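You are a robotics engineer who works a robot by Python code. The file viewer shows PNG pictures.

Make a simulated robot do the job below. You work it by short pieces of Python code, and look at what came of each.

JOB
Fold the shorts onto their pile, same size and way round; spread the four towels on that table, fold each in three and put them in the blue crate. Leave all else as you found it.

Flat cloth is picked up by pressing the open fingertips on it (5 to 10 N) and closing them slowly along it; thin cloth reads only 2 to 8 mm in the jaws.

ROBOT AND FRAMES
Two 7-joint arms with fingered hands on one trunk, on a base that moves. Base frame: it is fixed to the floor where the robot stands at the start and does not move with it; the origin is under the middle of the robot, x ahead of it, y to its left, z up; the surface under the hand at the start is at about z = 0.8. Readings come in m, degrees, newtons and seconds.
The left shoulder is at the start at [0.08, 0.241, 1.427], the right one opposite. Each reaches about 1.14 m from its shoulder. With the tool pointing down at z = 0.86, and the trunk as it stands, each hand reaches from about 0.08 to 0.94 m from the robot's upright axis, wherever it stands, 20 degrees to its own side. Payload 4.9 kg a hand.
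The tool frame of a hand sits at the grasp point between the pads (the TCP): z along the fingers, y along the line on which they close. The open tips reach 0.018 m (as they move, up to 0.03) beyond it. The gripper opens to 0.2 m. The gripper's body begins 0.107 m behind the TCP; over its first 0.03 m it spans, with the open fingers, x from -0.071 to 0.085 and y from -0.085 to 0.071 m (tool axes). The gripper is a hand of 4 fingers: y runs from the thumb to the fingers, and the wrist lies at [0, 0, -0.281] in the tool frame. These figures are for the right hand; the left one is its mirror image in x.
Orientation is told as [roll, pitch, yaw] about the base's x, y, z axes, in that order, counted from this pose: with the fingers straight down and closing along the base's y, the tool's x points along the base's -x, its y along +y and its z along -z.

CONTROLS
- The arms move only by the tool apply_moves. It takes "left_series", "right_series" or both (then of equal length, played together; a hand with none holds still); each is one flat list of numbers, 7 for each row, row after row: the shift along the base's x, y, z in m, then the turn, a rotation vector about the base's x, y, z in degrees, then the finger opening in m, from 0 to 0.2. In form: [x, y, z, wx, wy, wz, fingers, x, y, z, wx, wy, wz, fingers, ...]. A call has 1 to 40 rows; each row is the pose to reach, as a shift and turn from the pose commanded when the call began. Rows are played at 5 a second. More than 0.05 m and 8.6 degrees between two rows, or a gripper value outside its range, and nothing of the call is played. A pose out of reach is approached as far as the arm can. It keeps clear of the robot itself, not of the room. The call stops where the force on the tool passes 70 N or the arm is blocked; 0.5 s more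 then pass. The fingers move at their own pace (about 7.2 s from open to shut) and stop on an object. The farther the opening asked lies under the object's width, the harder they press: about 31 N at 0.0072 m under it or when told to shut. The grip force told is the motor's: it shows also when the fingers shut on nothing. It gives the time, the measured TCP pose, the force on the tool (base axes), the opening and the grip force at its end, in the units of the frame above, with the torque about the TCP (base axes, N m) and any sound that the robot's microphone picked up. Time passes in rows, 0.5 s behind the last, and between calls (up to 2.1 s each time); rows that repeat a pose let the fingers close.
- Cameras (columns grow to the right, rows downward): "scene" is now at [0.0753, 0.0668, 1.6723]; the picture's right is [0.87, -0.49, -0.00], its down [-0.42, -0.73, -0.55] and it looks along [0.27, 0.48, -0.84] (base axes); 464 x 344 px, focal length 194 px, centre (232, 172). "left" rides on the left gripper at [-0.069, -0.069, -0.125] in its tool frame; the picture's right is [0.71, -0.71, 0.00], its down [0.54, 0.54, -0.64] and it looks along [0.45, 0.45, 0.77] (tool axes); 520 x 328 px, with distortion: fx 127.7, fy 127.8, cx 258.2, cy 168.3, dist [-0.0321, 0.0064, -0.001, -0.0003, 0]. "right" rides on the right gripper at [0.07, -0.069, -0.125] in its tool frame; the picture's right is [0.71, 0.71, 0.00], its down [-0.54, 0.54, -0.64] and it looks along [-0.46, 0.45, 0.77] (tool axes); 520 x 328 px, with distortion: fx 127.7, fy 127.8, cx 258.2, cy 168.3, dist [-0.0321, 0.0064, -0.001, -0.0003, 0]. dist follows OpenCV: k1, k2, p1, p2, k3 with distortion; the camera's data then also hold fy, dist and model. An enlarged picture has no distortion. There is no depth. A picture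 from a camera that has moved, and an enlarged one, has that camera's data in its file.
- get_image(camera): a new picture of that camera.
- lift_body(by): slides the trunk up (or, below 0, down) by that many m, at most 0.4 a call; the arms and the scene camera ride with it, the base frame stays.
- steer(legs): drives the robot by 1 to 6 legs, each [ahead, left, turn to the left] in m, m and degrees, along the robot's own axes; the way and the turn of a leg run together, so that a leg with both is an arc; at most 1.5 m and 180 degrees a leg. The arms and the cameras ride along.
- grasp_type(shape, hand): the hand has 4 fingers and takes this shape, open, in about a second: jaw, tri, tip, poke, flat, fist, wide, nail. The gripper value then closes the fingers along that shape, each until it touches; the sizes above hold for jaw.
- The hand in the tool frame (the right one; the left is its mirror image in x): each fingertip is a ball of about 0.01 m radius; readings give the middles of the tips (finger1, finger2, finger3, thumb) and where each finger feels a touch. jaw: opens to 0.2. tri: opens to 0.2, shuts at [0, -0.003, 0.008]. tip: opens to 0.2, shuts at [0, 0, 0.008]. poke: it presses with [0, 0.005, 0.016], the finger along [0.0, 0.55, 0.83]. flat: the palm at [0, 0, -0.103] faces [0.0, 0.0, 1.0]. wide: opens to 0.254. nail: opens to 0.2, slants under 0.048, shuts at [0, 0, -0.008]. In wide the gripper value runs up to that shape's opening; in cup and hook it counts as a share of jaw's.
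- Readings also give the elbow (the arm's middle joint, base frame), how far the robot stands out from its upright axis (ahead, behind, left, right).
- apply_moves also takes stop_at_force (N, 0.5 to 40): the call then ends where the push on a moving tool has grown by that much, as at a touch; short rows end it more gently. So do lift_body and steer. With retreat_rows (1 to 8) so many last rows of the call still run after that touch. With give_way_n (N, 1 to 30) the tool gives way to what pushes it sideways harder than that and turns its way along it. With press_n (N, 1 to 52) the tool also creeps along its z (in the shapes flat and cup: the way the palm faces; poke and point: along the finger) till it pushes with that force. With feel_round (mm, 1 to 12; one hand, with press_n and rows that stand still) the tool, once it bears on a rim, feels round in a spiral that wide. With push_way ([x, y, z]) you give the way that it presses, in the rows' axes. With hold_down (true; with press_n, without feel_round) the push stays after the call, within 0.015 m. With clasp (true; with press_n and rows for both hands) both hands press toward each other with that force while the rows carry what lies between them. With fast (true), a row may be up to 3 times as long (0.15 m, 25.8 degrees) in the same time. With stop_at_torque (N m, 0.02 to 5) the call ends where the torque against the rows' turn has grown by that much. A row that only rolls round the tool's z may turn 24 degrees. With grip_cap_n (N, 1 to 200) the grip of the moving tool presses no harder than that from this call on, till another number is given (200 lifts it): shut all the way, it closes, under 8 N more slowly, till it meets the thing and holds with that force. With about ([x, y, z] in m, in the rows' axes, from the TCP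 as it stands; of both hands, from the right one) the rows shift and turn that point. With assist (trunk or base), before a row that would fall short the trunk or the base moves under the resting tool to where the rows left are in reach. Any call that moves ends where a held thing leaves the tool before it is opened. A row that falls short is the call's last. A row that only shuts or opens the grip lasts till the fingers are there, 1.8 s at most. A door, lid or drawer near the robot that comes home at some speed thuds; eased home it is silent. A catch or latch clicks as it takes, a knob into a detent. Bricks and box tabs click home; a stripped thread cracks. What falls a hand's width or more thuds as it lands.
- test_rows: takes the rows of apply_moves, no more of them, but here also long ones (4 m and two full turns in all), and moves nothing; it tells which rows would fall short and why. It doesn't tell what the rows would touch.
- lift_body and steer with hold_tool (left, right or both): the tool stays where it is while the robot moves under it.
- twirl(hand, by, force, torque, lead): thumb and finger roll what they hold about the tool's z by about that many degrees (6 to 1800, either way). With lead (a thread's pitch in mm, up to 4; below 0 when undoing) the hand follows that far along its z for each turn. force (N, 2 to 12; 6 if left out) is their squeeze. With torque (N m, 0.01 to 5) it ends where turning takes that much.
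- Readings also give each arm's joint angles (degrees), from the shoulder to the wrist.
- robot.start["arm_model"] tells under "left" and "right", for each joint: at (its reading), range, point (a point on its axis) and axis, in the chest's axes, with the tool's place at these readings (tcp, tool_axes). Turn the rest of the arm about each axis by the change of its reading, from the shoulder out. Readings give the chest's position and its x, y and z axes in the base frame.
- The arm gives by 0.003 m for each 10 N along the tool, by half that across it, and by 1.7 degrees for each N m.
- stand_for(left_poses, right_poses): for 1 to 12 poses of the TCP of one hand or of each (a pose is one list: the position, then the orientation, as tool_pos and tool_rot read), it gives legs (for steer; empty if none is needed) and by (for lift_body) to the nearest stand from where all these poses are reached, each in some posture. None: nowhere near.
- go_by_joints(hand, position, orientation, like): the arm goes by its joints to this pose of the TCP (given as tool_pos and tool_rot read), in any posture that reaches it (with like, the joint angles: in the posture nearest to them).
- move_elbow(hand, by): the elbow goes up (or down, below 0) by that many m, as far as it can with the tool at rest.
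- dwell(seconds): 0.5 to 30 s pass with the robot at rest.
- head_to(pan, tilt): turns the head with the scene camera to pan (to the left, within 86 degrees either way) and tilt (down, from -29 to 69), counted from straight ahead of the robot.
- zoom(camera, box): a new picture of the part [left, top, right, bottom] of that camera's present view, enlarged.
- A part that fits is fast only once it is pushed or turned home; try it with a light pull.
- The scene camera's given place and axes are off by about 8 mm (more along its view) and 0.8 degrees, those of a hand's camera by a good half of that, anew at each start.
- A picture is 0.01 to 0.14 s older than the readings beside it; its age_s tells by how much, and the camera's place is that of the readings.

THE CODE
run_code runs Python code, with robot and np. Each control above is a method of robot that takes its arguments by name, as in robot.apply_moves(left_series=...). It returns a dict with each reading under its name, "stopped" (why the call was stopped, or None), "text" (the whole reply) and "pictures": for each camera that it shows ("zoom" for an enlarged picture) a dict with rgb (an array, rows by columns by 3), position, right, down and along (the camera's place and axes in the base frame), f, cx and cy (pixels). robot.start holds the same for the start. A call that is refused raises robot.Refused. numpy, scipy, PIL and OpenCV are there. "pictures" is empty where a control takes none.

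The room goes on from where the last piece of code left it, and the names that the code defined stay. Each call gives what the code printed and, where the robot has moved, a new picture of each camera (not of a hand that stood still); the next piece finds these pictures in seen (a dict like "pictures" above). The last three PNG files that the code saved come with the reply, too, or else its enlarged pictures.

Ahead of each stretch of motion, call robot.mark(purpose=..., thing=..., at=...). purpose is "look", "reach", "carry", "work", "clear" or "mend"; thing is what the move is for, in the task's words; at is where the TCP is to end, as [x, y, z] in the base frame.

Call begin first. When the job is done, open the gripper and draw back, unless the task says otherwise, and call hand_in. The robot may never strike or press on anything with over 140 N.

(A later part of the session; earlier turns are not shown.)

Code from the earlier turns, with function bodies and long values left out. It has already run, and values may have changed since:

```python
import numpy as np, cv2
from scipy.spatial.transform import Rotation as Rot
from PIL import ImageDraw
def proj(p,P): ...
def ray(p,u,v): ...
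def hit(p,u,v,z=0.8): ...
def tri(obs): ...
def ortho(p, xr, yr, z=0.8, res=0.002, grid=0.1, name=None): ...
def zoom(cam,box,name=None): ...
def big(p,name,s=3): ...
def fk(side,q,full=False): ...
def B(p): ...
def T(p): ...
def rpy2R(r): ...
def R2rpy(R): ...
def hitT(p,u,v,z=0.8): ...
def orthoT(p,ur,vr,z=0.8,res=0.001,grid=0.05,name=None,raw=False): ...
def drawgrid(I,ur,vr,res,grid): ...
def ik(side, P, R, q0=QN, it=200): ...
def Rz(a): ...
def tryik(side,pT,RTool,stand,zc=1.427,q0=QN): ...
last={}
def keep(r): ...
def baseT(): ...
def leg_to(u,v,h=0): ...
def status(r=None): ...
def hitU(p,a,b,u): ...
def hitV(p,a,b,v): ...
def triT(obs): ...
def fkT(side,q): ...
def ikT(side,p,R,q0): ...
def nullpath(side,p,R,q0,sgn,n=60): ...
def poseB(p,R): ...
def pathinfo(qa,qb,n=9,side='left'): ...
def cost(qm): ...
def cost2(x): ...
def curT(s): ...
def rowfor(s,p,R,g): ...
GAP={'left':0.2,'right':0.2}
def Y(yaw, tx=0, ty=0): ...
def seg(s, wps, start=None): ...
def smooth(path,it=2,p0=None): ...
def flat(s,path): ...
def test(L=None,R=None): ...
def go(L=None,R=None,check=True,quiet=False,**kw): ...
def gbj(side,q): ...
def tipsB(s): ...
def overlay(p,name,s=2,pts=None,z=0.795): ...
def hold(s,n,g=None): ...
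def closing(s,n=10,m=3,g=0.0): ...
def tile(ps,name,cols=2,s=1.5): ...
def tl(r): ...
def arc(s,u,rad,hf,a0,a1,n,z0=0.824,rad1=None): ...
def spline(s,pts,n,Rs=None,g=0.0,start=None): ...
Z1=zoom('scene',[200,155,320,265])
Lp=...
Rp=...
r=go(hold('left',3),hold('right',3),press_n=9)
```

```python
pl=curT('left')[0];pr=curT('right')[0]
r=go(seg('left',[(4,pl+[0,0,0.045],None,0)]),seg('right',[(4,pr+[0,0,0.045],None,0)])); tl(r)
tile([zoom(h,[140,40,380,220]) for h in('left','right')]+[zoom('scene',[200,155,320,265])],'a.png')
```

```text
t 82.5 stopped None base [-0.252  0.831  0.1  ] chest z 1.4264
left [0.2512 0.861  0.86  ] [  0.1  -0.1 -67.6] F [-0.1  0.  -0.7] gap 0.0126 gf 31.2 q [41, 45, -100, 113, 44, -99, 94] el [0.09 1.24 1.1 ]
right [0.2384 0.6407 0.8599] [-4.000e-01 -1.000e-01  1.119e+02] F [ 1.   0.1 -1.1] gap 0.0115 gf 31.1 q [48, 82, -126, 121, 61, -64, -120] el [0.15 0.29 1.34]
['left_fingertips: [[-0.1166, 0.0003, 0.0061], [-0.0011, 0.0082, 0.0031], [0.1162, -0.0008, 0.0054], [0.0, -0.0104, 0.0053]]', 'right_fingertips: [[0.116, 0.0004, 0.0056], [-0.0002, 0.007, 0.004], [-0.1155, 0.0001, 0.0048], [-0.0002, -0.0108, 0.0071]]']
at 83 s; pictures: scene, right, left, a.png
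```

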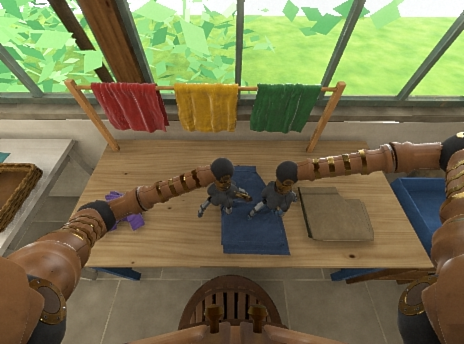

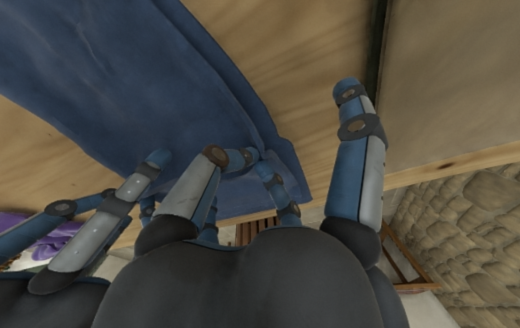

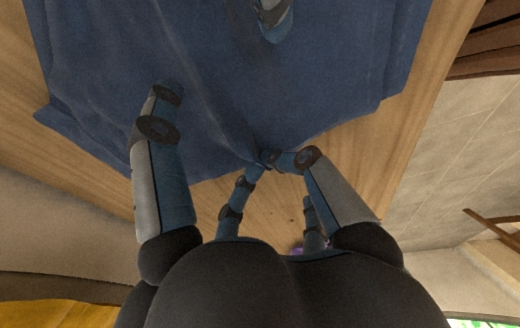

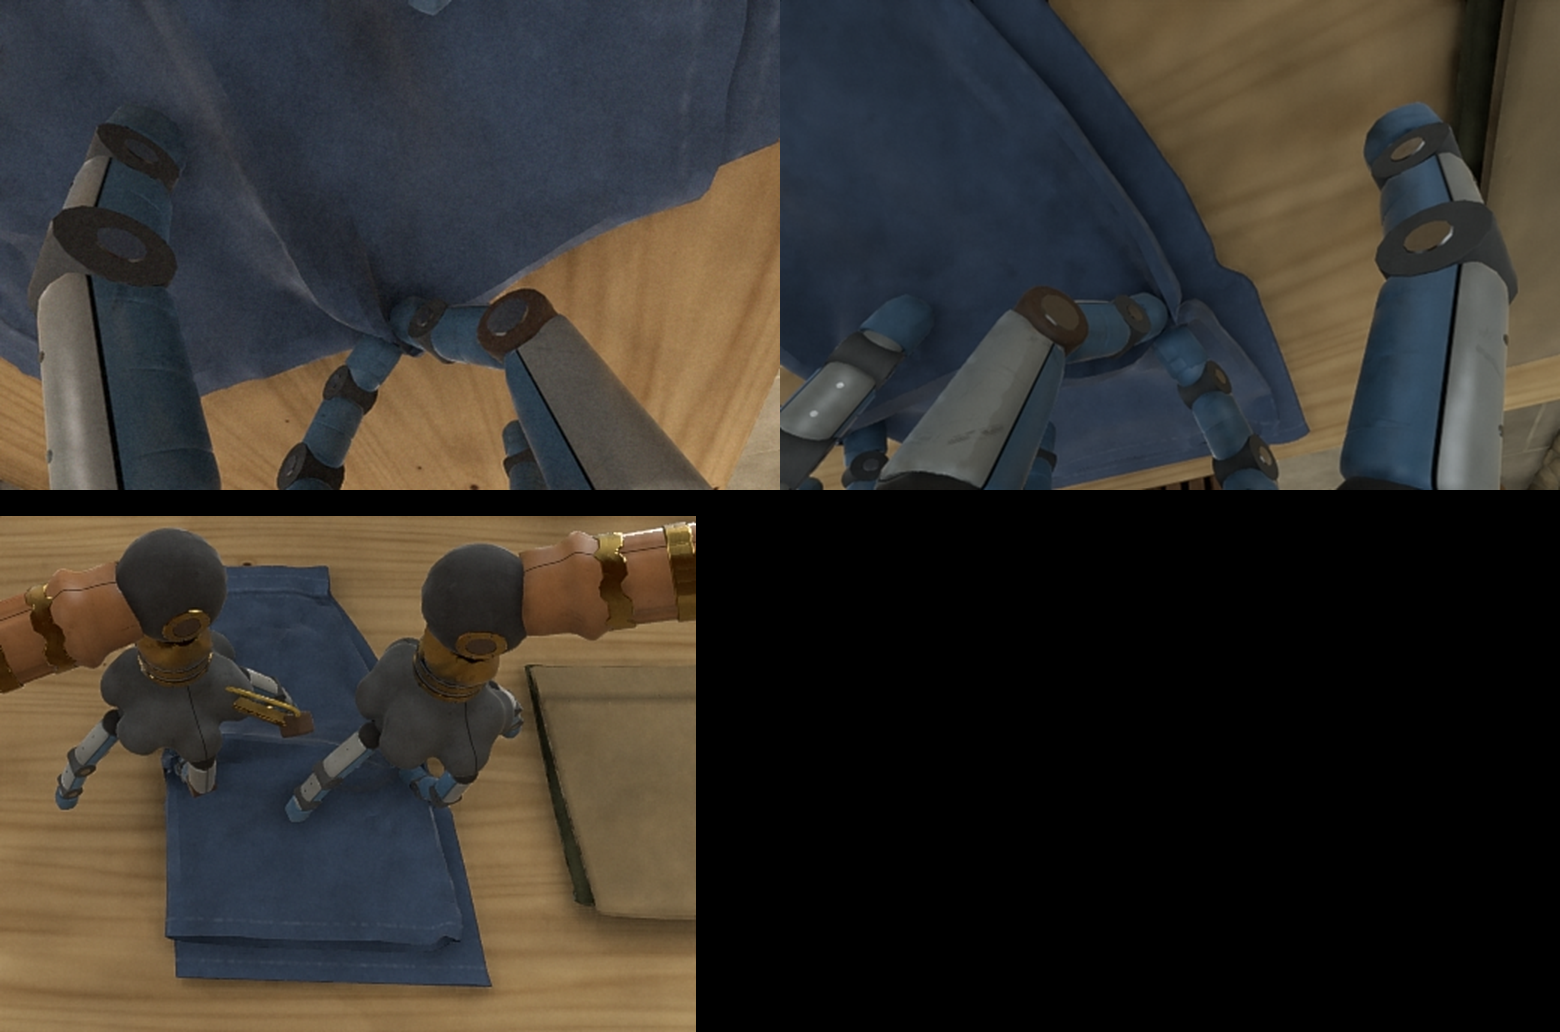

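```python
ALLZ=[]
_zoom=zoom
def zoom(cam,box,name=None):
    p=_zoom(cam,box,name); p['cam']=cam; p['t']=last['time']; ALLZ.append(p); return p
def Yt(yaw,roll=0,pitch=0):
    # roll about the pinch axis (tool y), pitch about tool x
    return Y(yaw)@Rot.from_euler('yx',[roll,pitch],degrees=True).as_matrix()
Rg=Yt(110,5)
t=[Rg@np.array(x) for x in([0.145,0,-0.012],[-0.145,0,-0.012])]; print(t)
if t[0][1]<t[1][1]: outer=t[0]
else: outer=t[1]
if outer[2]<0.012: Rg=Yt(110,-5)
print([Rg@np.array(x) for x in([0.145,0,-0.012],[-0.145,0,-0.012])])
robot.mark(purpose='mend',thing='shorts',at=B([0.243,0.613,0.822]).tolist())
Rp=seg('right',[(3,(0.238,0.637,0.824),None,0),(1,None,None,0.05),(2,(0.238,0.637,0.842),None,0.05),(3,(0.243,0.613,0.840),Rg,0.05)])
r=go(None,Rp); tl(r)
tile([overlay(zoom('right',[190,70,350,210]),None,1,z=0.804),zoom('scene',[200,155,320,265])],'a.png')
```

```text
[array([ 0.0490465 , -0.13475414,  0.02459192]), array([-0.04976191,  0.13671973, -0.00068325])]
[array([ 0.0490465 , -0.13475414,  0.02459192]), array([-0.04976191,  0.13671973, -0.00068325])]
t 85.4 stopped None base [-0.252  0.831  0.1  ] chest z 1.4264
left [0.2512 0.8609 0.8596] [  0.2  -0.1 -67.6] F [-0.1  0.  -0.7] gap 0.0126 gf 31.0 q [41, 45, -100, 113, 44, -99, 94] el [0.09 1.24 1.1 ]
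right [0.2433 0.612  0.84  ] [  0.2   5.1 110. ] F [0. 0. 0.] gap 0.0504 gf 0.0 q [47, 81, -129, 119, 58, -67, -116] el [0.15 0.29 1.33]
['left_fingertips: [[-0.1166, 0.0003, 0.0061], [-0.0011, 0.0082, 0.0031], [0.1162, -0.0008, 0.0054], [0.0, -0.0104, 0.0053]]', 'right_fingertips: [[0.1455, -0.0003, -0.0137], [0.0004, 0.0343, 0.0071], [-0.1471, 0.0002, -0.0139], [0.0004, -0.035, 0.0079]]']
at 85 s; pictures: scene, right, a.png
```

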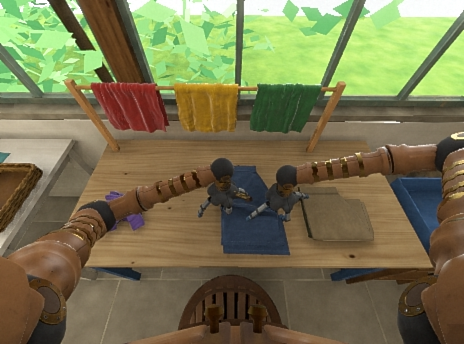

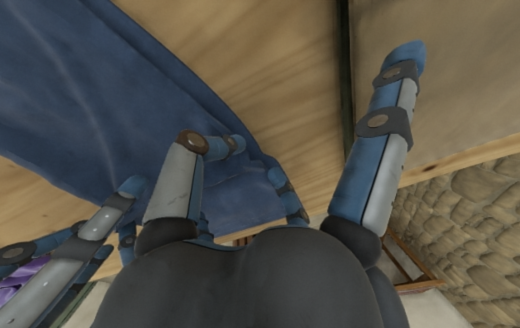

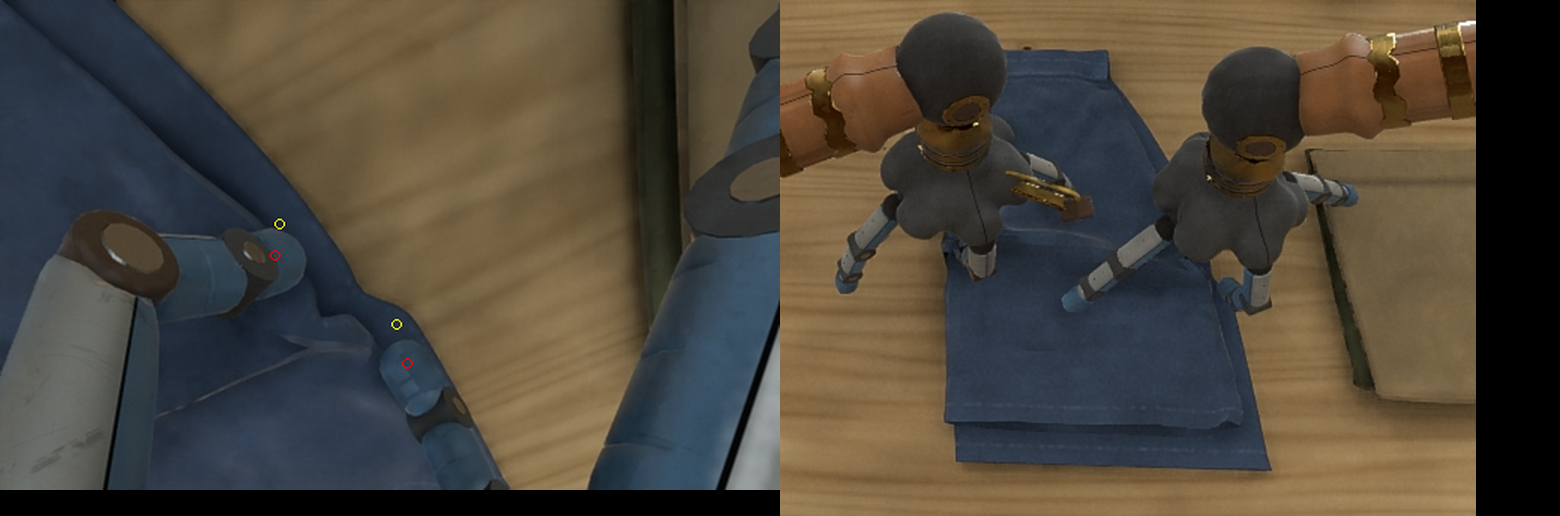

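```python
r=go(None,seg('right',[(3,(0.242,0.6175,0.8225),None,0.05)]),quiet=True)
r=go(None,hold('right',3),press_n=8); tl(r)
GAP.update(right=0)
r=go(None,hold('right',3),press_n=8); tl(r)
za=zoom('right',[170,80,350,210])
if not last['stopped']:
    robot.mark(purpose='work',thing='shorts',at=B([0.242,0.617,0.88]).tolist())
    pl=curT('left')[0];pr=curT('right')[0]
    r=go(seg('left',[(3,None,None,0),(2,pl+[0,0,0.02],None,0)]),seg('right',[(5,(pr[0],pr[1],0.88),None,0)])); tl(r)
tile([za]+[zoom(h,[140,40,380,220]) for h in('left','right')]+[zoom('scene',[200,155,320,265])],'a.png')
```

```text
t 87.4 stopped None base [-0.252  0.831  0.1  ] chest z 1.4265
left [0.2511 0.8613 0.8594] [  0.1  -0.1 -67.6] F [-0.2  0.2 -0.6] gap 0.0126 gf 30.4 q [41, 45, -100, 112, 44, -99, 94] el [0.09 1.24 1.1 ]
right [0.2423 0.6178 0.8212] [-1.0e-01  5.1e+00  1.1e+02] F [0.9 0.5 7.8] gap 0.0496 gf 0.1 q [46, 79, -130, 117, 56, -66, -116] el [0.15 0.3  1.32]
['left_mean force: [-0.17, 0.05, -0.65]', 'left_fingertips: [[-0.1166, 0.0003, 0.0061], [-0.0011, 0.0082, 0.0031], [0.1162, -0.0008, 0.0054], [0.0, -0.0104, 0.0053]]', 'right_mean force: [0.82, 0.83, 5.55]', 'right_fingertips: [[0.1455, -0.0003, -0.0137], [0.0004, 0.0343, 0.0071], [-0.1457, -0.0007, -0.0131], [-0.0001, -0.034, 0.0085]]']
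t 90.5 stopped None base [-0.252  0.831  0.1  ] chest z 1.4265
left [0.2511 0.8613 0.8596] [  0.1  -0.1 -67.6] F [-0.7 -0.3 -0.6] gap 0.0126 gf 30.8 q [41, 45, -100, 112, 44, -99, 94] el [0.09 1.24 1.1 ]
right [0.2413 0.6193 0.8191] [1.0e-01 4.0e+00 1.1e+02] F [1.3 4.2 8.2] gap 0.0162 gf 30.4 q [47, 79, -130, 117, 57, -65, -117] el [0.15 0.29 1.32]
['left_mean force: [-0.55, -0.22, -0.56]', 'left_fingertips: [[-0.1166, 0.0003, 0.0061], [-0.0011, 0.0082, 0.0031], [0.1162, -0.0008, 0.0054], [0.0, -0.0104, 0.0053]]', 'right_mean force: [0.38, 2.72, 5.37]', 'right_fingertips: [[0.1265, 0.0004, 0.0007], [-0.0002, -0.0001, 0.0031], [-0.1336, 0.001, -0.003], [0.0003, -0.0194, 0.0043]]']
t 92.2 stopped None base [-0.252  0.831  0.1  ] chest z 1.4264
left [0.2514 0.8612 0.8797] [  0.2  -0.1 -67.6] F [ 0.1 -1.3 -1.8] gap 0.0126 gf 31.1 q [41, 45, -98, 114, 46, -101, 95] el [0.09 1.24 1.11]
right [0.2413 0.6177 0.878 ] [1.0e-01 5.2e+00 1.1e+02] F [ 2.  -0.2 -0.7] gap 0.0162 gf 30.2 q [47, 84, -126, 123, 61, -69, -115] el [0.15 0.29 1.36]
['left_fingertips: [[-0.1166, 0.0003, 0.0061], [-0.0011, 0.0082, 0.0031], [0.1162, -0.0008, 0.0054], [0.0, -0.0104, 0.0053]]', 'right_fingertips: [[0.1163, 0.0008, 0.007], [-0.0002, -0.0001, 0.0031], [-0.1279, -0.0006, 0.0012], [0.0003, -0.0194, 0.0043]]']
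at 92 s; pictures: scene, right, left, a.png
```

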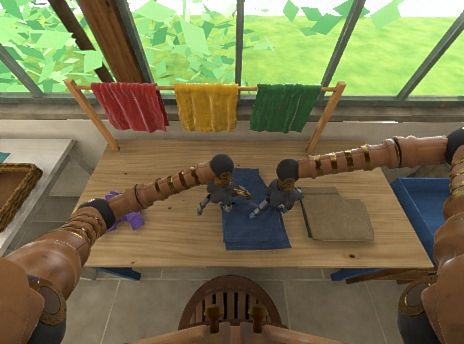

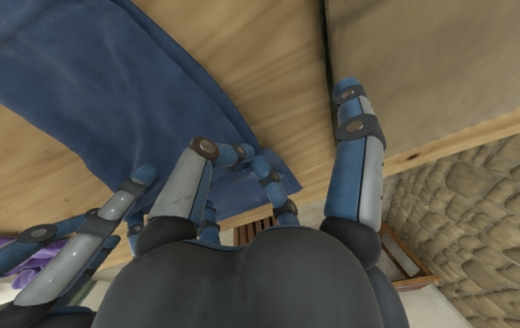

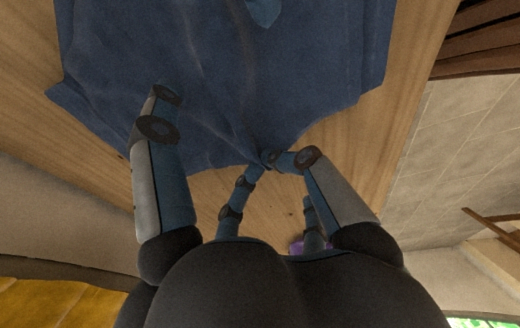

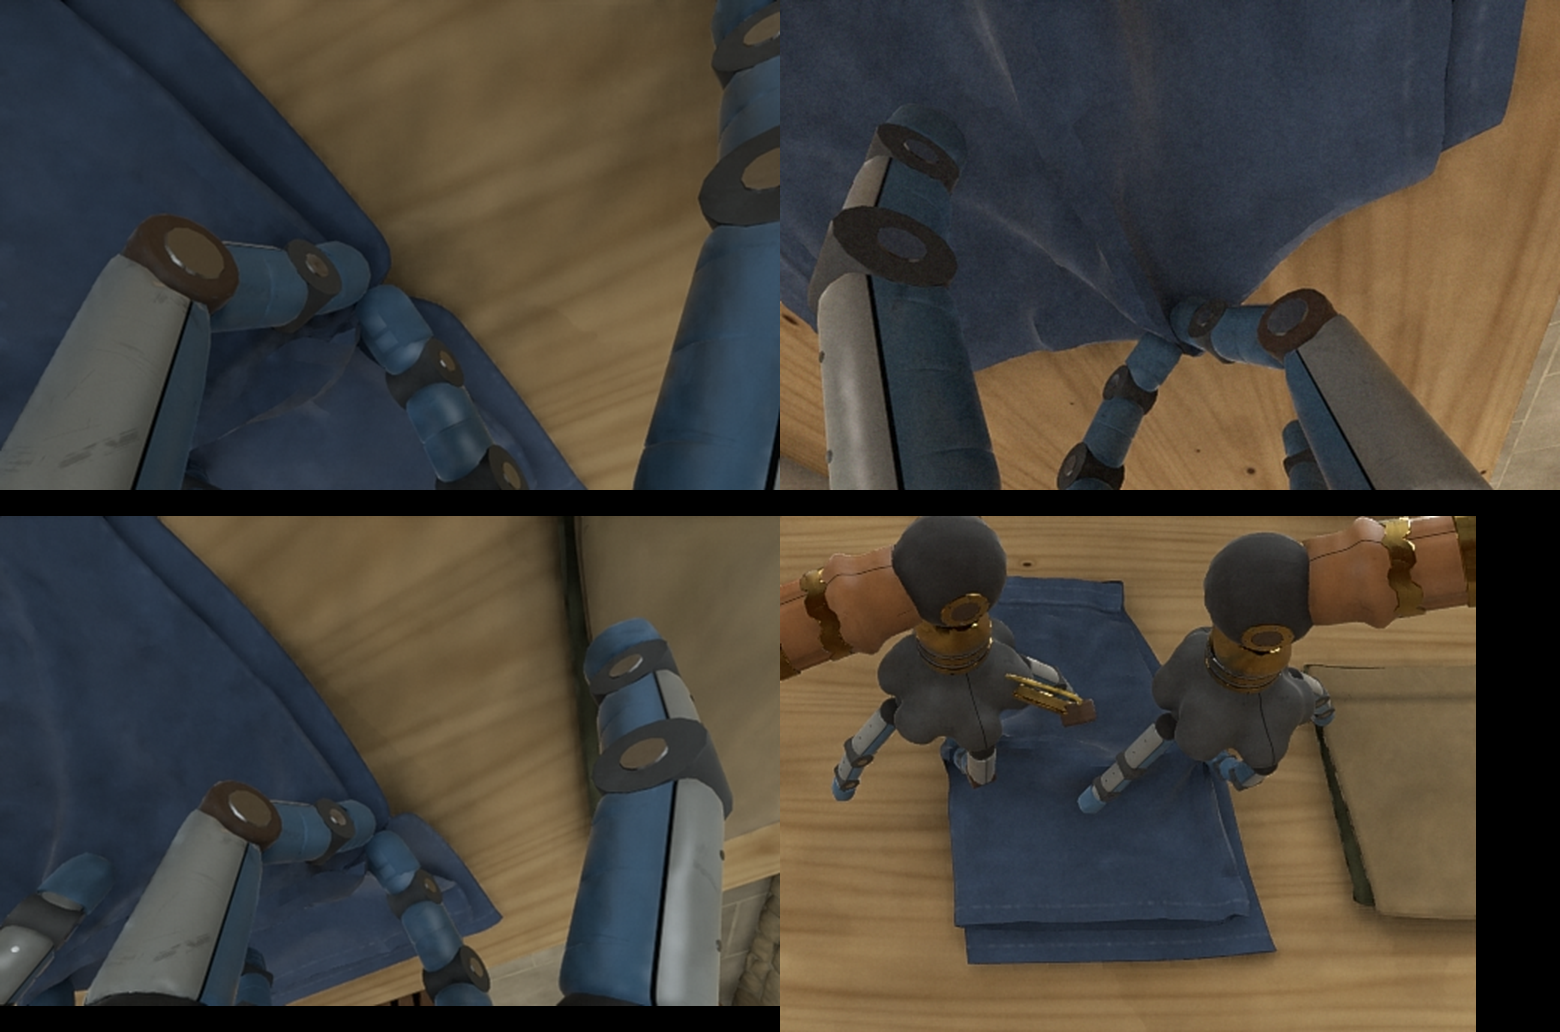

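```python
robot.mark(purpose='carry',thing='shorts',at=B([0.27,0.864,1.13]).tolist())
Lp=spline('left',[(0.251,0.864,0.96),(0.255,0.865,1.05),(0.27,0.865,1.13)],11,Rs=[Y(-70),Y(-72),Y(-73)])
Rp=spline('right',[(0.241,0.613,0.96),(0.245,0.612,1.05),(0.26,0.612,1.13)],11,Rs=[Yt(109,3),Y(108),Y(107)])
r=go(Lp,Rp); tl(r)
tile([zoom(h,[100,0,420,230]) for h in('left','right')]+[zoom('scene',[170,110,350,265])],'a.png')
```

```text
t 94.9 stopped None base [-0.252  0.831  0.1  ] chest z 1.4258
left [0.2703 0.8643 1.1301] [ -0.2   0.  -73.3] F [-0.  -0.6 -3. ] gap 0.0126 gf 30.8 q [33, 80, -85, 123, 84, -99, 106] el [0.22 1.27 1.35]
right [0.2609 0.6119 1.1298] [-1.000e-01 -1.000e-01  1.073e+02] F [ 2.   2.4 -3.5] gap 0.0162 gf 31.0 q [57, 103, -99, 132, 94, -74, -124] el [0.1  0.24 1.52]
['left_fingertips: [[-0.1166, 0.0003, 0.0061], [-0.0011, 0.0082, 0.0031], [0.1162, -0.0008, 0.0054], [0.0, -0.0104, 0.0053]]', 'right_fingertips: [[0.1163, 0.0008, 0.007], [-0.0002, -0.0001, 0.0031], [-0.1279, -0.0006, 0.0012], [0.0003, -0.0194, 0.0043]]']
at 95 s; pictures: scene, right, left, a.png
```

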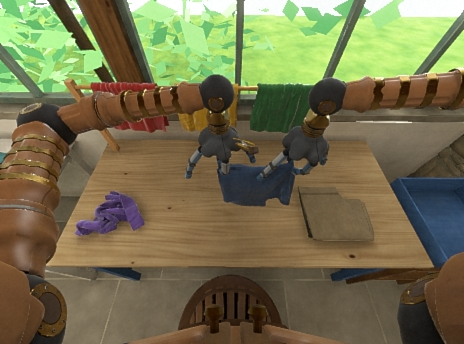

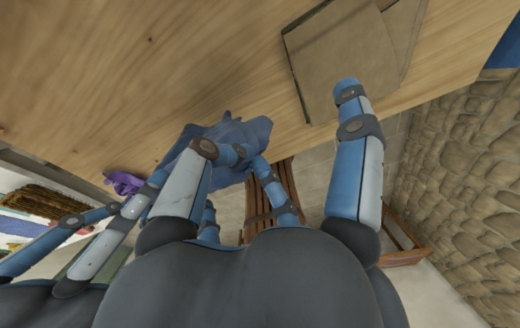

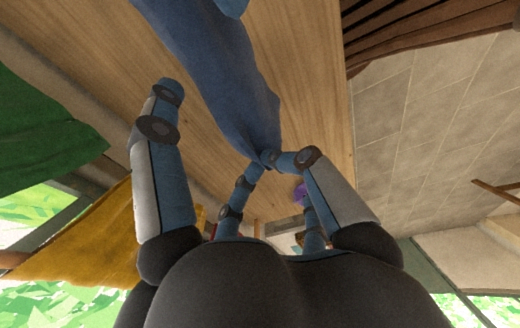

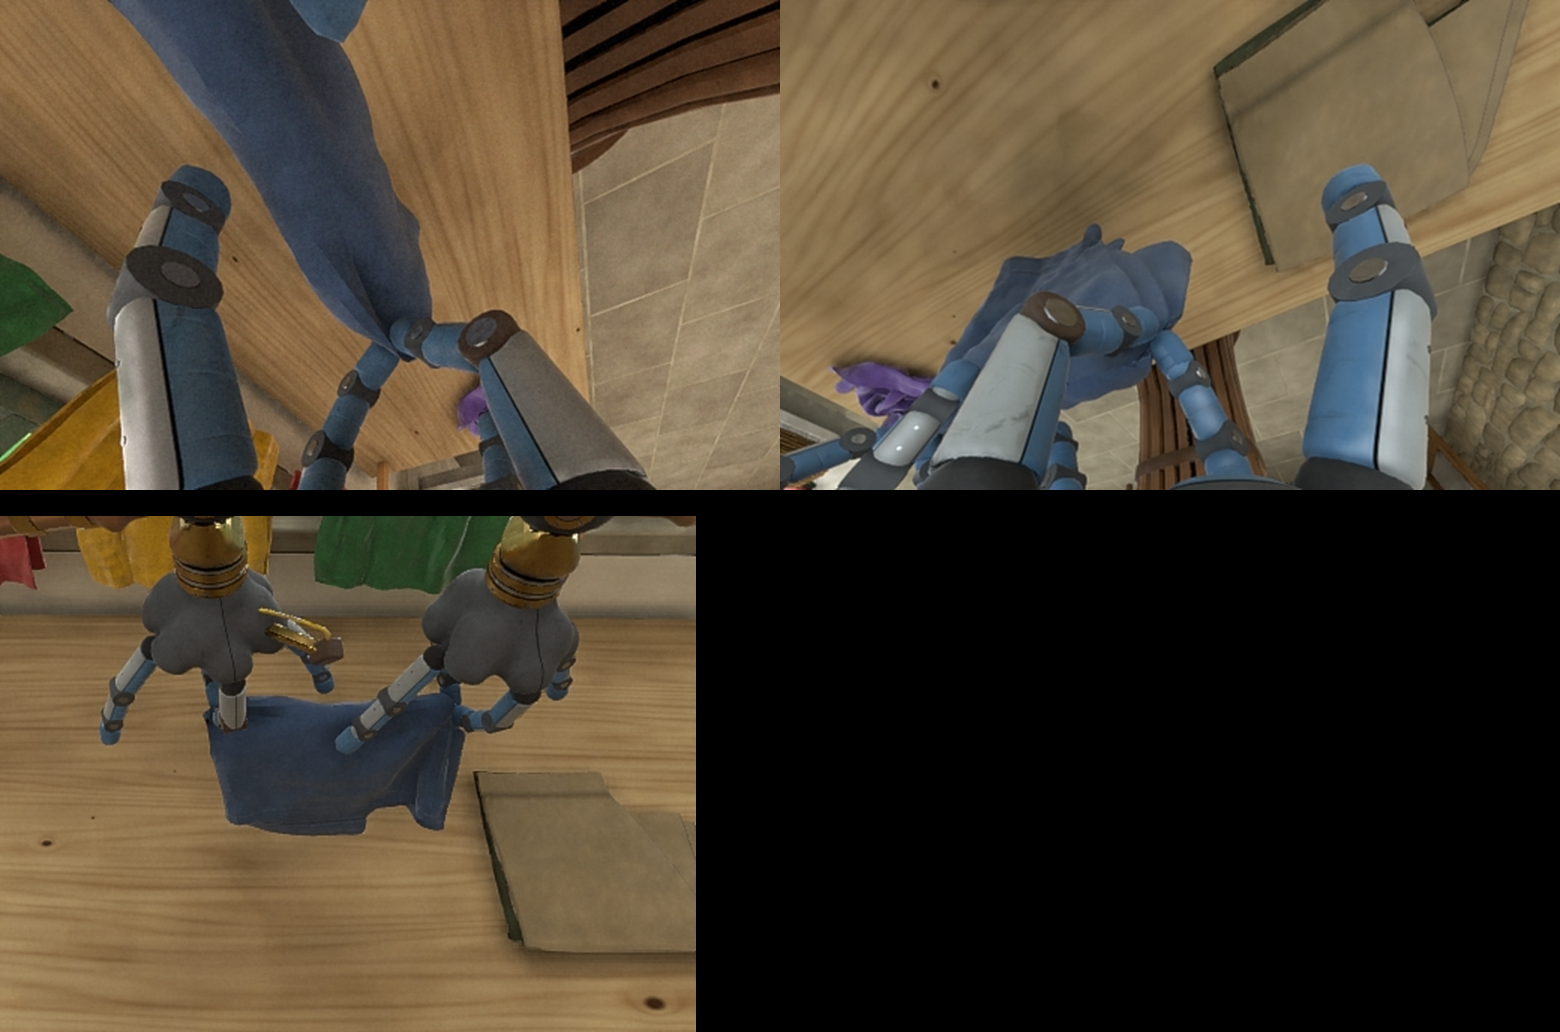

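```python
ZA=zoom('right',[270,0,440,135]); big(ZA,'a.png',2)
ZB=zoom('scene',[285,175,385,250]); big(ZB,'b.png',2)
ZC=zoom('scene',[205,150,305,225]); big(ZC,'c.png',2)
```

```text
at 99 s; pictures: a.png, b.png, c.png
```

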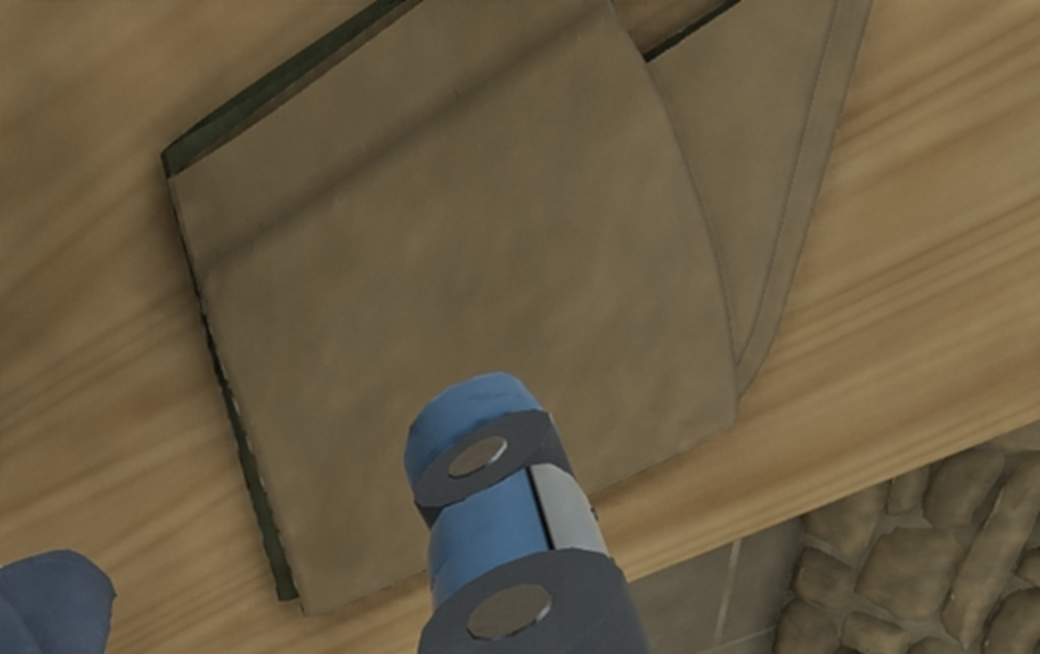

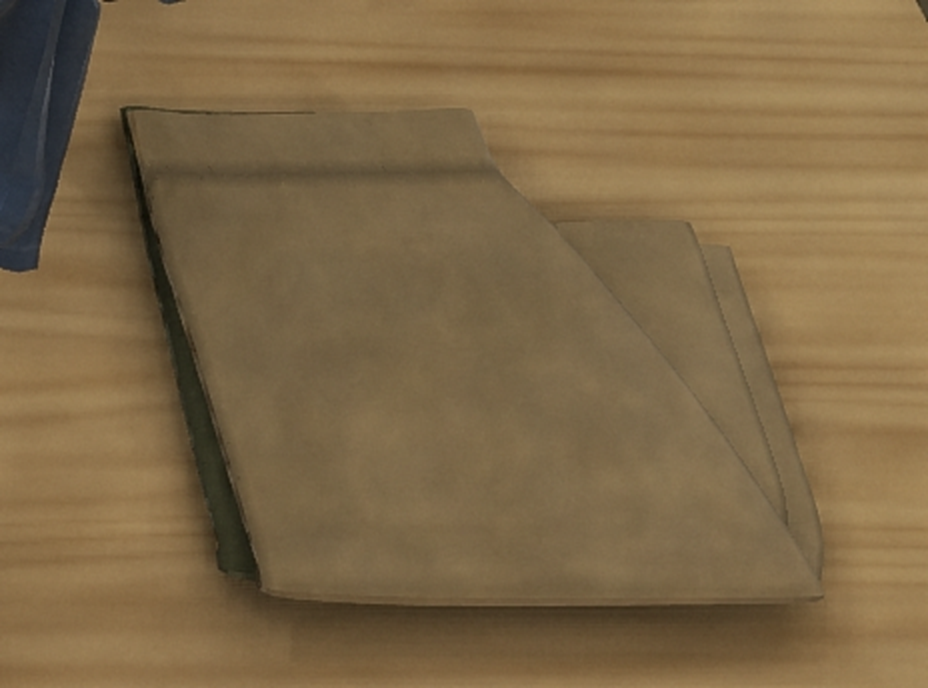

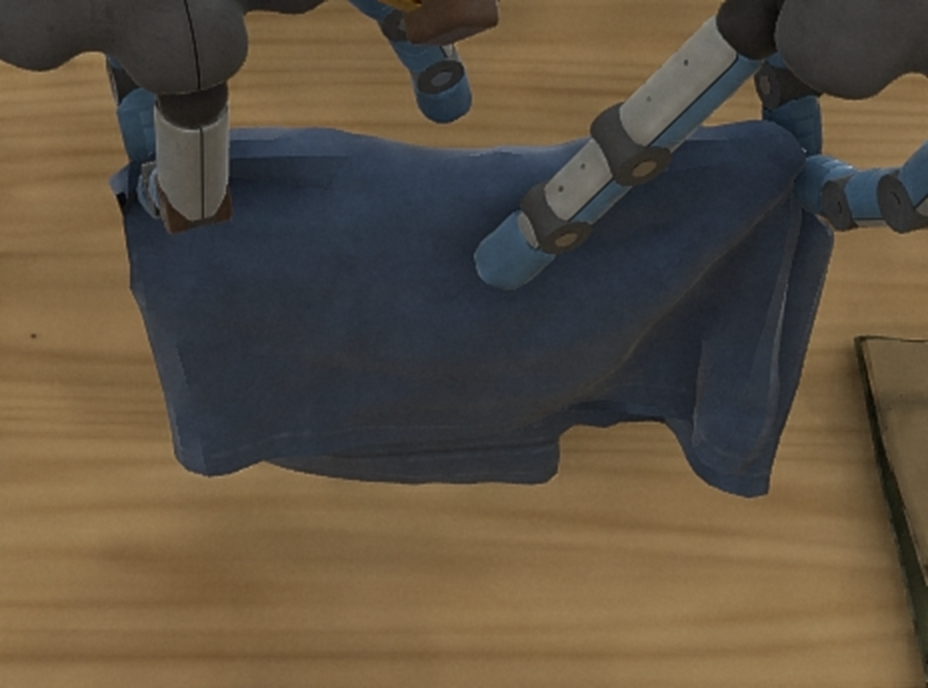

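```python
for n,a,b in [('NL',(305,615),(263,592)),('NR',(735,425),(822,598)),('FL',(170,180),(133,112))]:
    print(n,triT([(ZA,a[0]/2,a[1]/2),(ZB,b[0]/2,b[1]/2)]),hitT(ZA,a[0]/2,a[1]/2,0.822).round(3))
for a in [(335,470),(550,482),(205,475),(765,495)]: print(hitU(ZC,a[0]/2,a[1]/2,0.27).round(3))
lg=leg_to(-0.40,0.43); print(lg)
robot.mark(purpose='carry',thing='shorts',at=B([0.12,0.46,1.13]).tolist())
r=robot.steer(legs=[lg]); status(r)
r=robot.head_to(pan=-8,tilt=52); keep(r)
```

```text
NL (array([0.1012, 0.479 , 0.8146]), array([0.0015, 0.0015])) [0.106 0.482 0.822]
NR (array([0.0987, 0.2127, 0.8119]), array([0.0002, 0.0002])) [0.104 0.221 0.822]
FL (array([0.3641, 0.4888, 0.8135]), array([0.0019, 0.0019])) [0.364 0.492 0.822]
[0.27  0.787 0.844]
[0.27  0.675 0.83 ]
[0.27  0.854 0.838]
[0.27  0.559 0.814]
[-0.14804480803942366, -0.400716018601707, -0.09999999999999787]
t 102.0 stopped None base [-0.4    0.425 -0.2  ] chest z 1.4259
left [0.1219 0.4618 1.1297] [ -0.1   0.  -73.3] F [ 0.8 -1.2 -1.7] gap 0.0126 gf 31.0 q [33, 80, -85, 123, 84, -99, 106] el [0.07 0.87 1.35]
right [0.1123 0.2092 1.1295] [-2.000e-01 -1.000e-01  1.074e+02] F [ 1.5  1.6 -1.9] gap 0.0162 gf 31.6 q [57, 103, -99, 132, 94, -74, -124] el [-0.05 -0.16  1.52]
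at 103 s; pictures: scene, right, left
```

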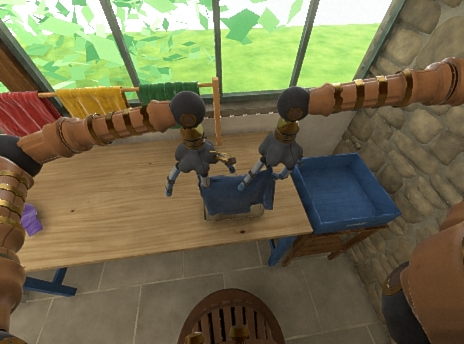

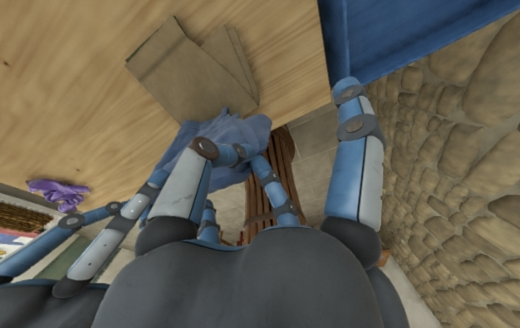

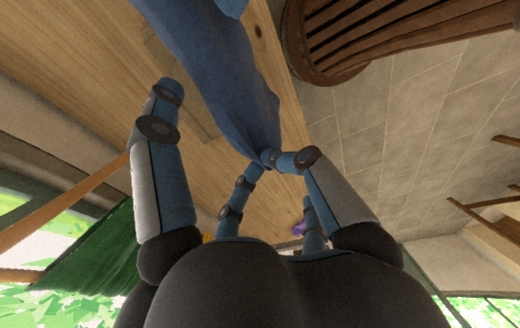

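```python
prof=[(0.26,1.14,0),(0.395,1.135,-2),(0.378,1.092,-8),(0.305,1.02,-22),(0.225,0.948,-36),(0.155,0.892,-46),(0.114,0.868,-50)]
Ls=[(u,0.464,z) for u,z,t in prof]; Rs_=[(u-0.009*np.cos(np.radians(t)),0.211,z-0.009*np.sin(np.radians(-t))) for u,z,t in prof]
LR=[Y(-74,0,t) for u,z,t in prof]; RR=[Y(106,0,t) for u,z,t in prof]
Lp=spline('left',Ls[:2],10,Rs=LR[:2]); Rp=spline('right',Rs_[:2],10,Rs=RR[:2])
Lp+=[Lp[-1]]*2; Rp+=[Rp[-1]]*2
Lp+=spline('left',Ls[2:],22,Rs=LR[2:],start=Lp[-1][:2]); Rp+=spline('right',Rs_[2:],22,Rs=RR[2:],start=Rp[-1][:2])
robot.mark(purpose='carry',thing='shorts',at=B(Ls[-1]).tolist())
r=go(Lp,Rp); tl(r)
Z1=zoom('scene',[180,140,300,240]); big(Z1,'a.png',2)
tile([zoom('left',[100,0,460,240]),zoom('right',[60,0,420,240])],'b.png')
```

```text
t 111.5 stopped None base [-0.4    0.425 -0.2  ] chest z 1.4265
left [0.114  0.4636 0.8685] [ 48.8 -11.8 -79.6] F [-1.2  0.1  0.1] gap 0.0126 gf 31.2 q [34, 58, -134, 124, -8, -96, 127] el [0.   0.85 1.17]
right [0.1067 0.2106 0.8617] [-48.9  12.3 100.4] F [ 5.4 -0.5 -0.6] gap 0.0157 gf 30.9 q [75, 61, -147, 130, -23, -73, -102] el [-0.2  -0.17  1.18]
['left_fingertips: [[-0.1166, 0.0003, 0.0061], [-0.0011, 0.0082, 0.0031], [0.1162, -0.0008, 0.0054], [0.0, -0.0104, 0.0053]]', 'right_fingertips: [[0.1163, 0.0008, 0.007], [0.0, -0.0008, 0.0012], [-0.1279, -0.0006, 0.0012], [0.0003, -0.0194, 0.0043]]']
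at 112 s; pictures: scene, right, left, a.png, b.png
```

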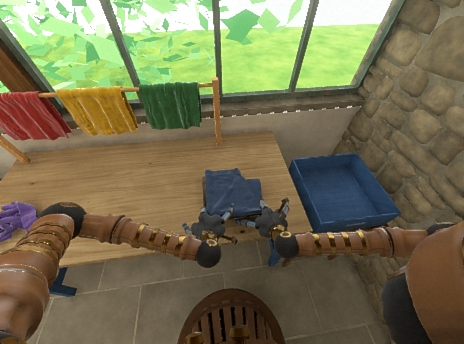

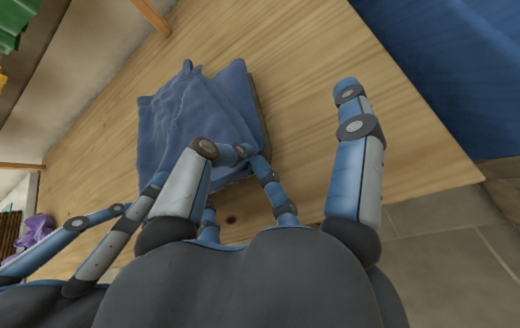

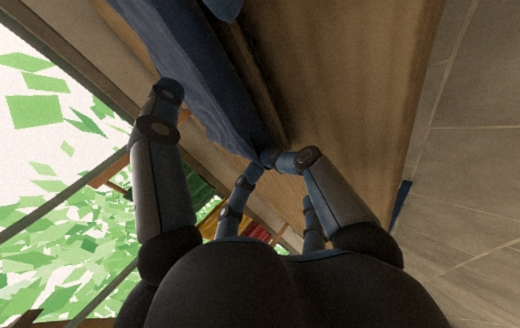

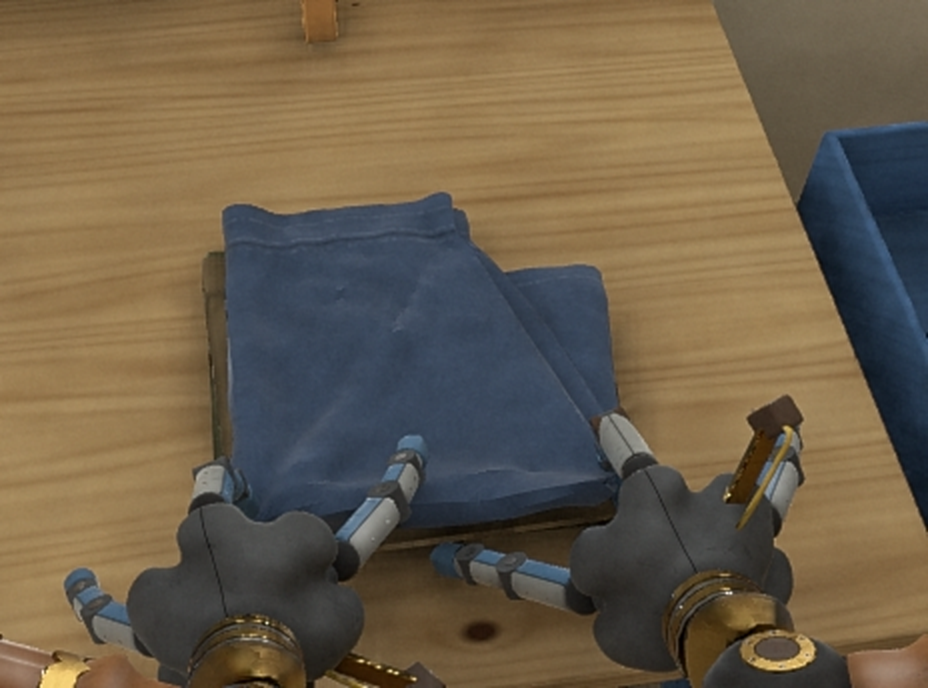

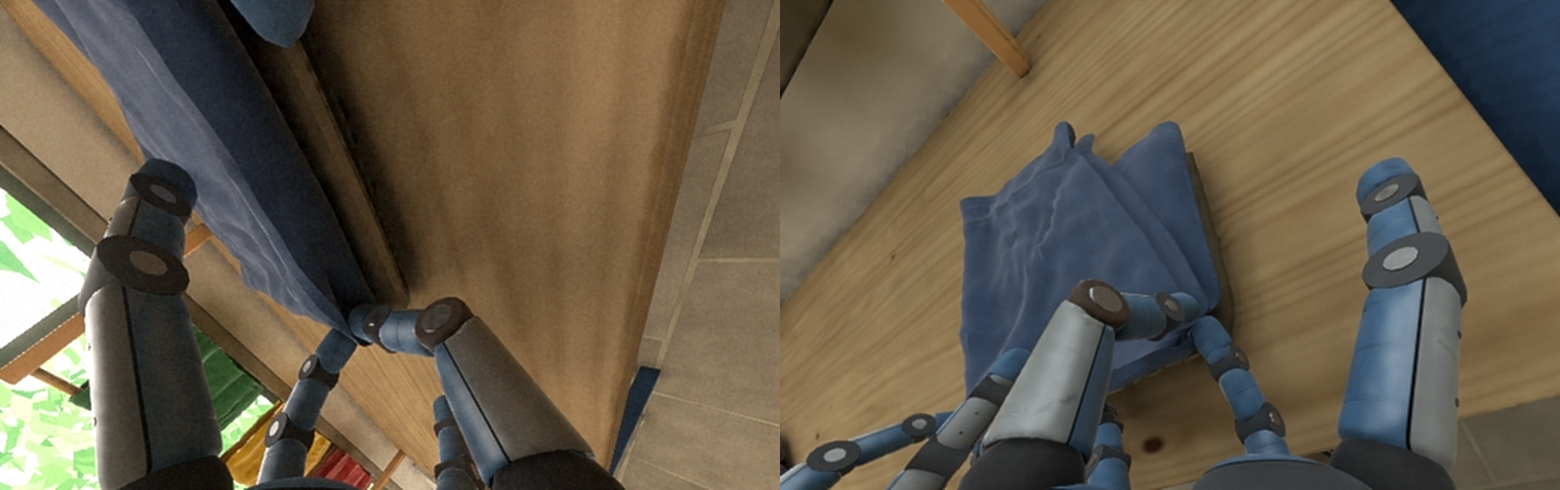

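```python
PILE=[(0.101,0.480),(0.365,0.489),(0.365,0.301),(0.325,0.298),(0.297,0.27),(0.297,0.204),(0.285,0.185),(0.10,0.213),(0.101,0.480)]
def polyon(I,ur,vr,res,pts,col='red'):
    D=ImageDraw.Draw(I); D.line([((vr[1]-v)/res,(ur[1]-u)/res) for u,v in pts],fill=col); return I
ur_,vr_=(0,0.5),(0.1,0.6)
polyon(orthoT(Z1,ur_,vr_,z=0.832,res=0.0006),ur_,vr_,0.0006,PILE).save('a.png')
ZR=zoom('right',[120,40,290,190]); big(ZR,'b.png',2)
```

```text
at 112 s; pictures: a.png, b.png
```

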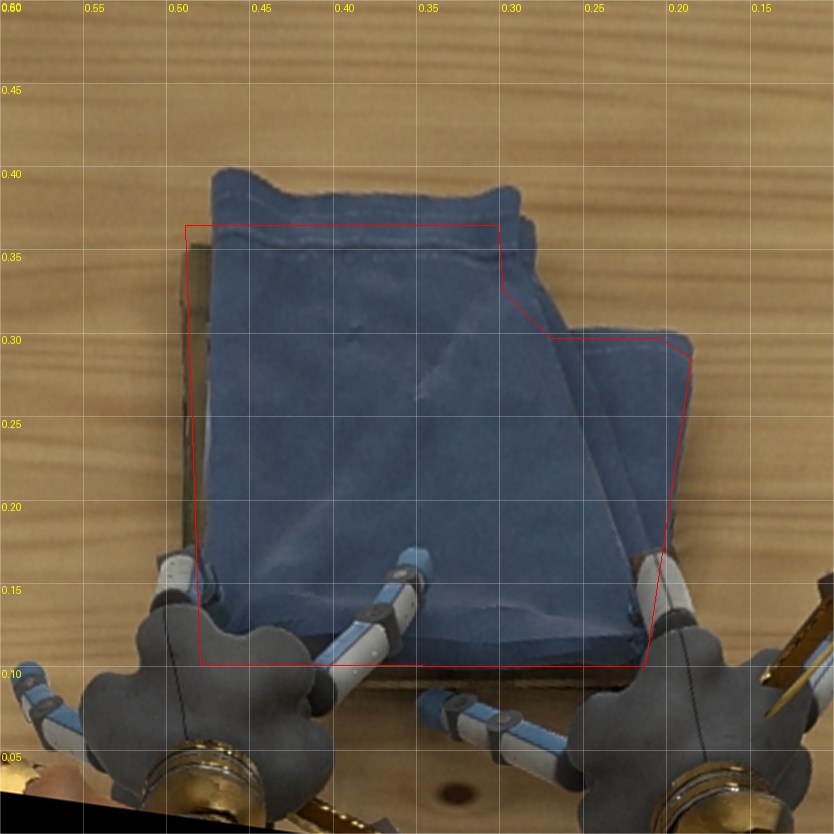

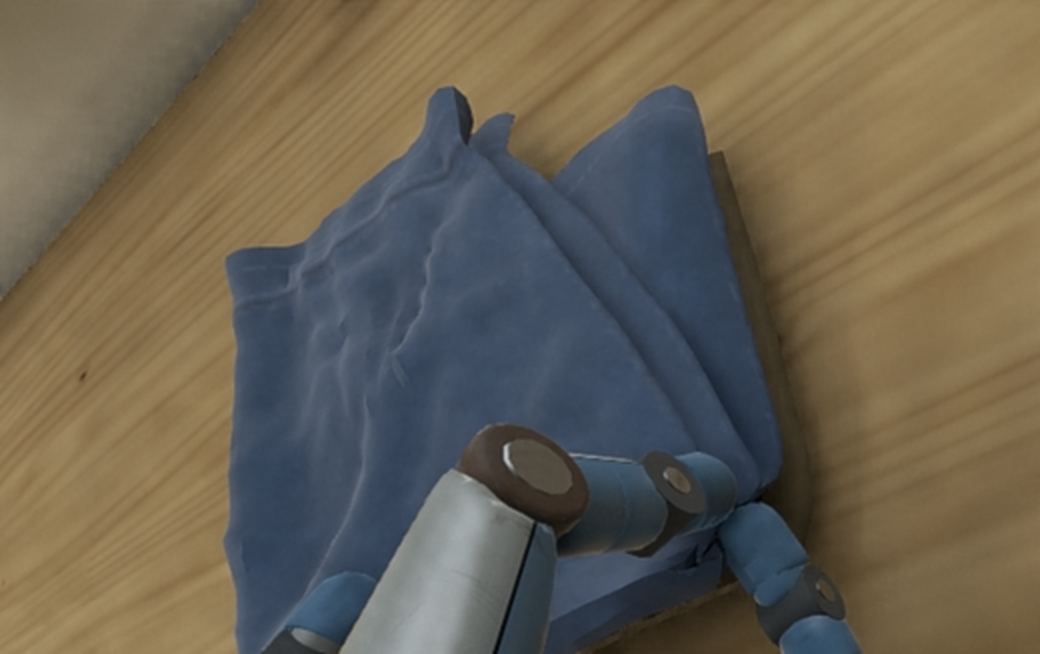

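```python
Lp=seg('left',[(3,(0.097,0.473,0.864),Y(-74,0,-48),0)]); Rp=seg('right',[(3,(0.092,0.219,0.858),Y(106,0,-48),0)])
r=go(Lp,Rp,quiet=True)
robot.mark(purpose='clear',thing='shorts',at=B([0.06,0.50,0.93]).tolist())
GAP.update(left=0.035,right=0.035)
Lp=seg('left',[(1,None,None,0.035),(2,(0.078,0.478,0.885),None,0.035),(5,(0.07,0.54,0.97),Y(-80,0,-25),0.035)])
Rp=seg('right',[(1,None,None,0.035),(2,(0.074,0.214,0.880),None,0.035),(5,(0.09,0.19,0.97),Y(100,0,-25),0.035)])
r=go(Lp,Rp)
Z1=zoom('scene',[185,150,285,230])
polyon(orthoT(Z1,ur_,vr_,z=0.832,res=0.0006),ur_,vr_,0.0006,PILE).save('a.png')
tile([zoom('left',[60,0,360,200]),zoom('right',[120,0,380,200])],'b.png')
```

```text
right hand would fall short: row 2, 3 (row 2: joint 3 at its end (1 is at the shoulder); short by 0.003 m and 0.0 degrees; another posture of the arm reaches the last pose; with assist the robot looks for a place from which the rows are in reach)
Traceback (most recent call last):
  File "code48", line 3, in <module>
    r=go(Lp,Rp,quiet=True)
  File "code19", line 37, in go
    if check and not test(l,r_): raise RuntimeError('not in reach')
                                 ^^^^^^^^^^^^^^^^^^^^^^^^^^^^^^^^^^
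RuntimeError: not in reach
at 112 s; pictures: scene
```

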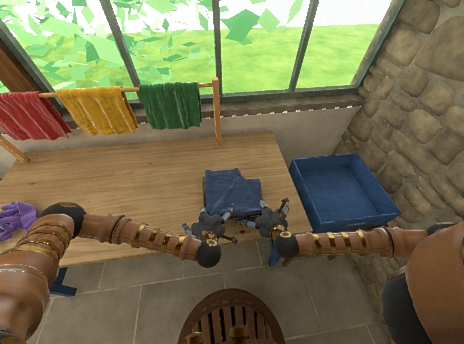

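```python
for tt in(-44,-40,-36):
    Lp=seg('left',[(3,(0.097,0.473,0.864),Y(-74,0,-46),0)]); Rp=seg('right',[(3,(0.092,0.219,0.858),Y(106,0,tt),0)])
    if test(Lp,Rp): break
r=go(Lp,Rp,quiet=True)
robot.mark(purpose='clear',thing='shorts',at=B([0.07,0.54,0.97]).tolist())
GAP.update(left=0.035,right=0.035)
Lp=seg('left',[(1,None,None,0.035),(2,(0.080,0.478,0.885),Y(-74,0,-42),0.035),(5,(0.08,0.54,0.97),Y(-80,0,-15),0.035)])
Rp=seg('right',[(1,None,None,0.035),(2,(0.076,0.214,0.880),Y(106,0,tt+7),0.035),(5,(0.09,0.19,0.97),Y(100,0,-12),0.035)])
r=go(Lp,Rp)
Z1=zoom('scene',[185,150,285,230])
polyon(orthoT(Z1,ur_,vr_,z=0.832,res=0.0006),ur_,vr_,0.0006,PILE).save('a.png')
tile([zoom('left',[60,0,360,200]),zoom('right',[120,0,380,200])],'b.png')
```

```text
t 116.2 stopped None base [-0.4    0.425 -0.2  ] chest z 1.426
left [0.0797 0.5401 0.9703] [ 14.6  -2.9 -80.4] F [-1.3 -1.2 -1.1] gap 0.0356 gf 0.1 q [47, 73, -113, 137, 47, -88, 104] el [-0.01  0.96  1.28]
right [0.0896 0.19   0.9708] [-11.7   1.8  99.9] F [-0.3  0.6 -1.4] gap 0.0339 gf 0.0 q [68, 74, -113, 137, 51, -84, -116] el [-0.13 -0.19  1.29]
at 116 s; pictures: scene, right, left, a.png, b.png
```

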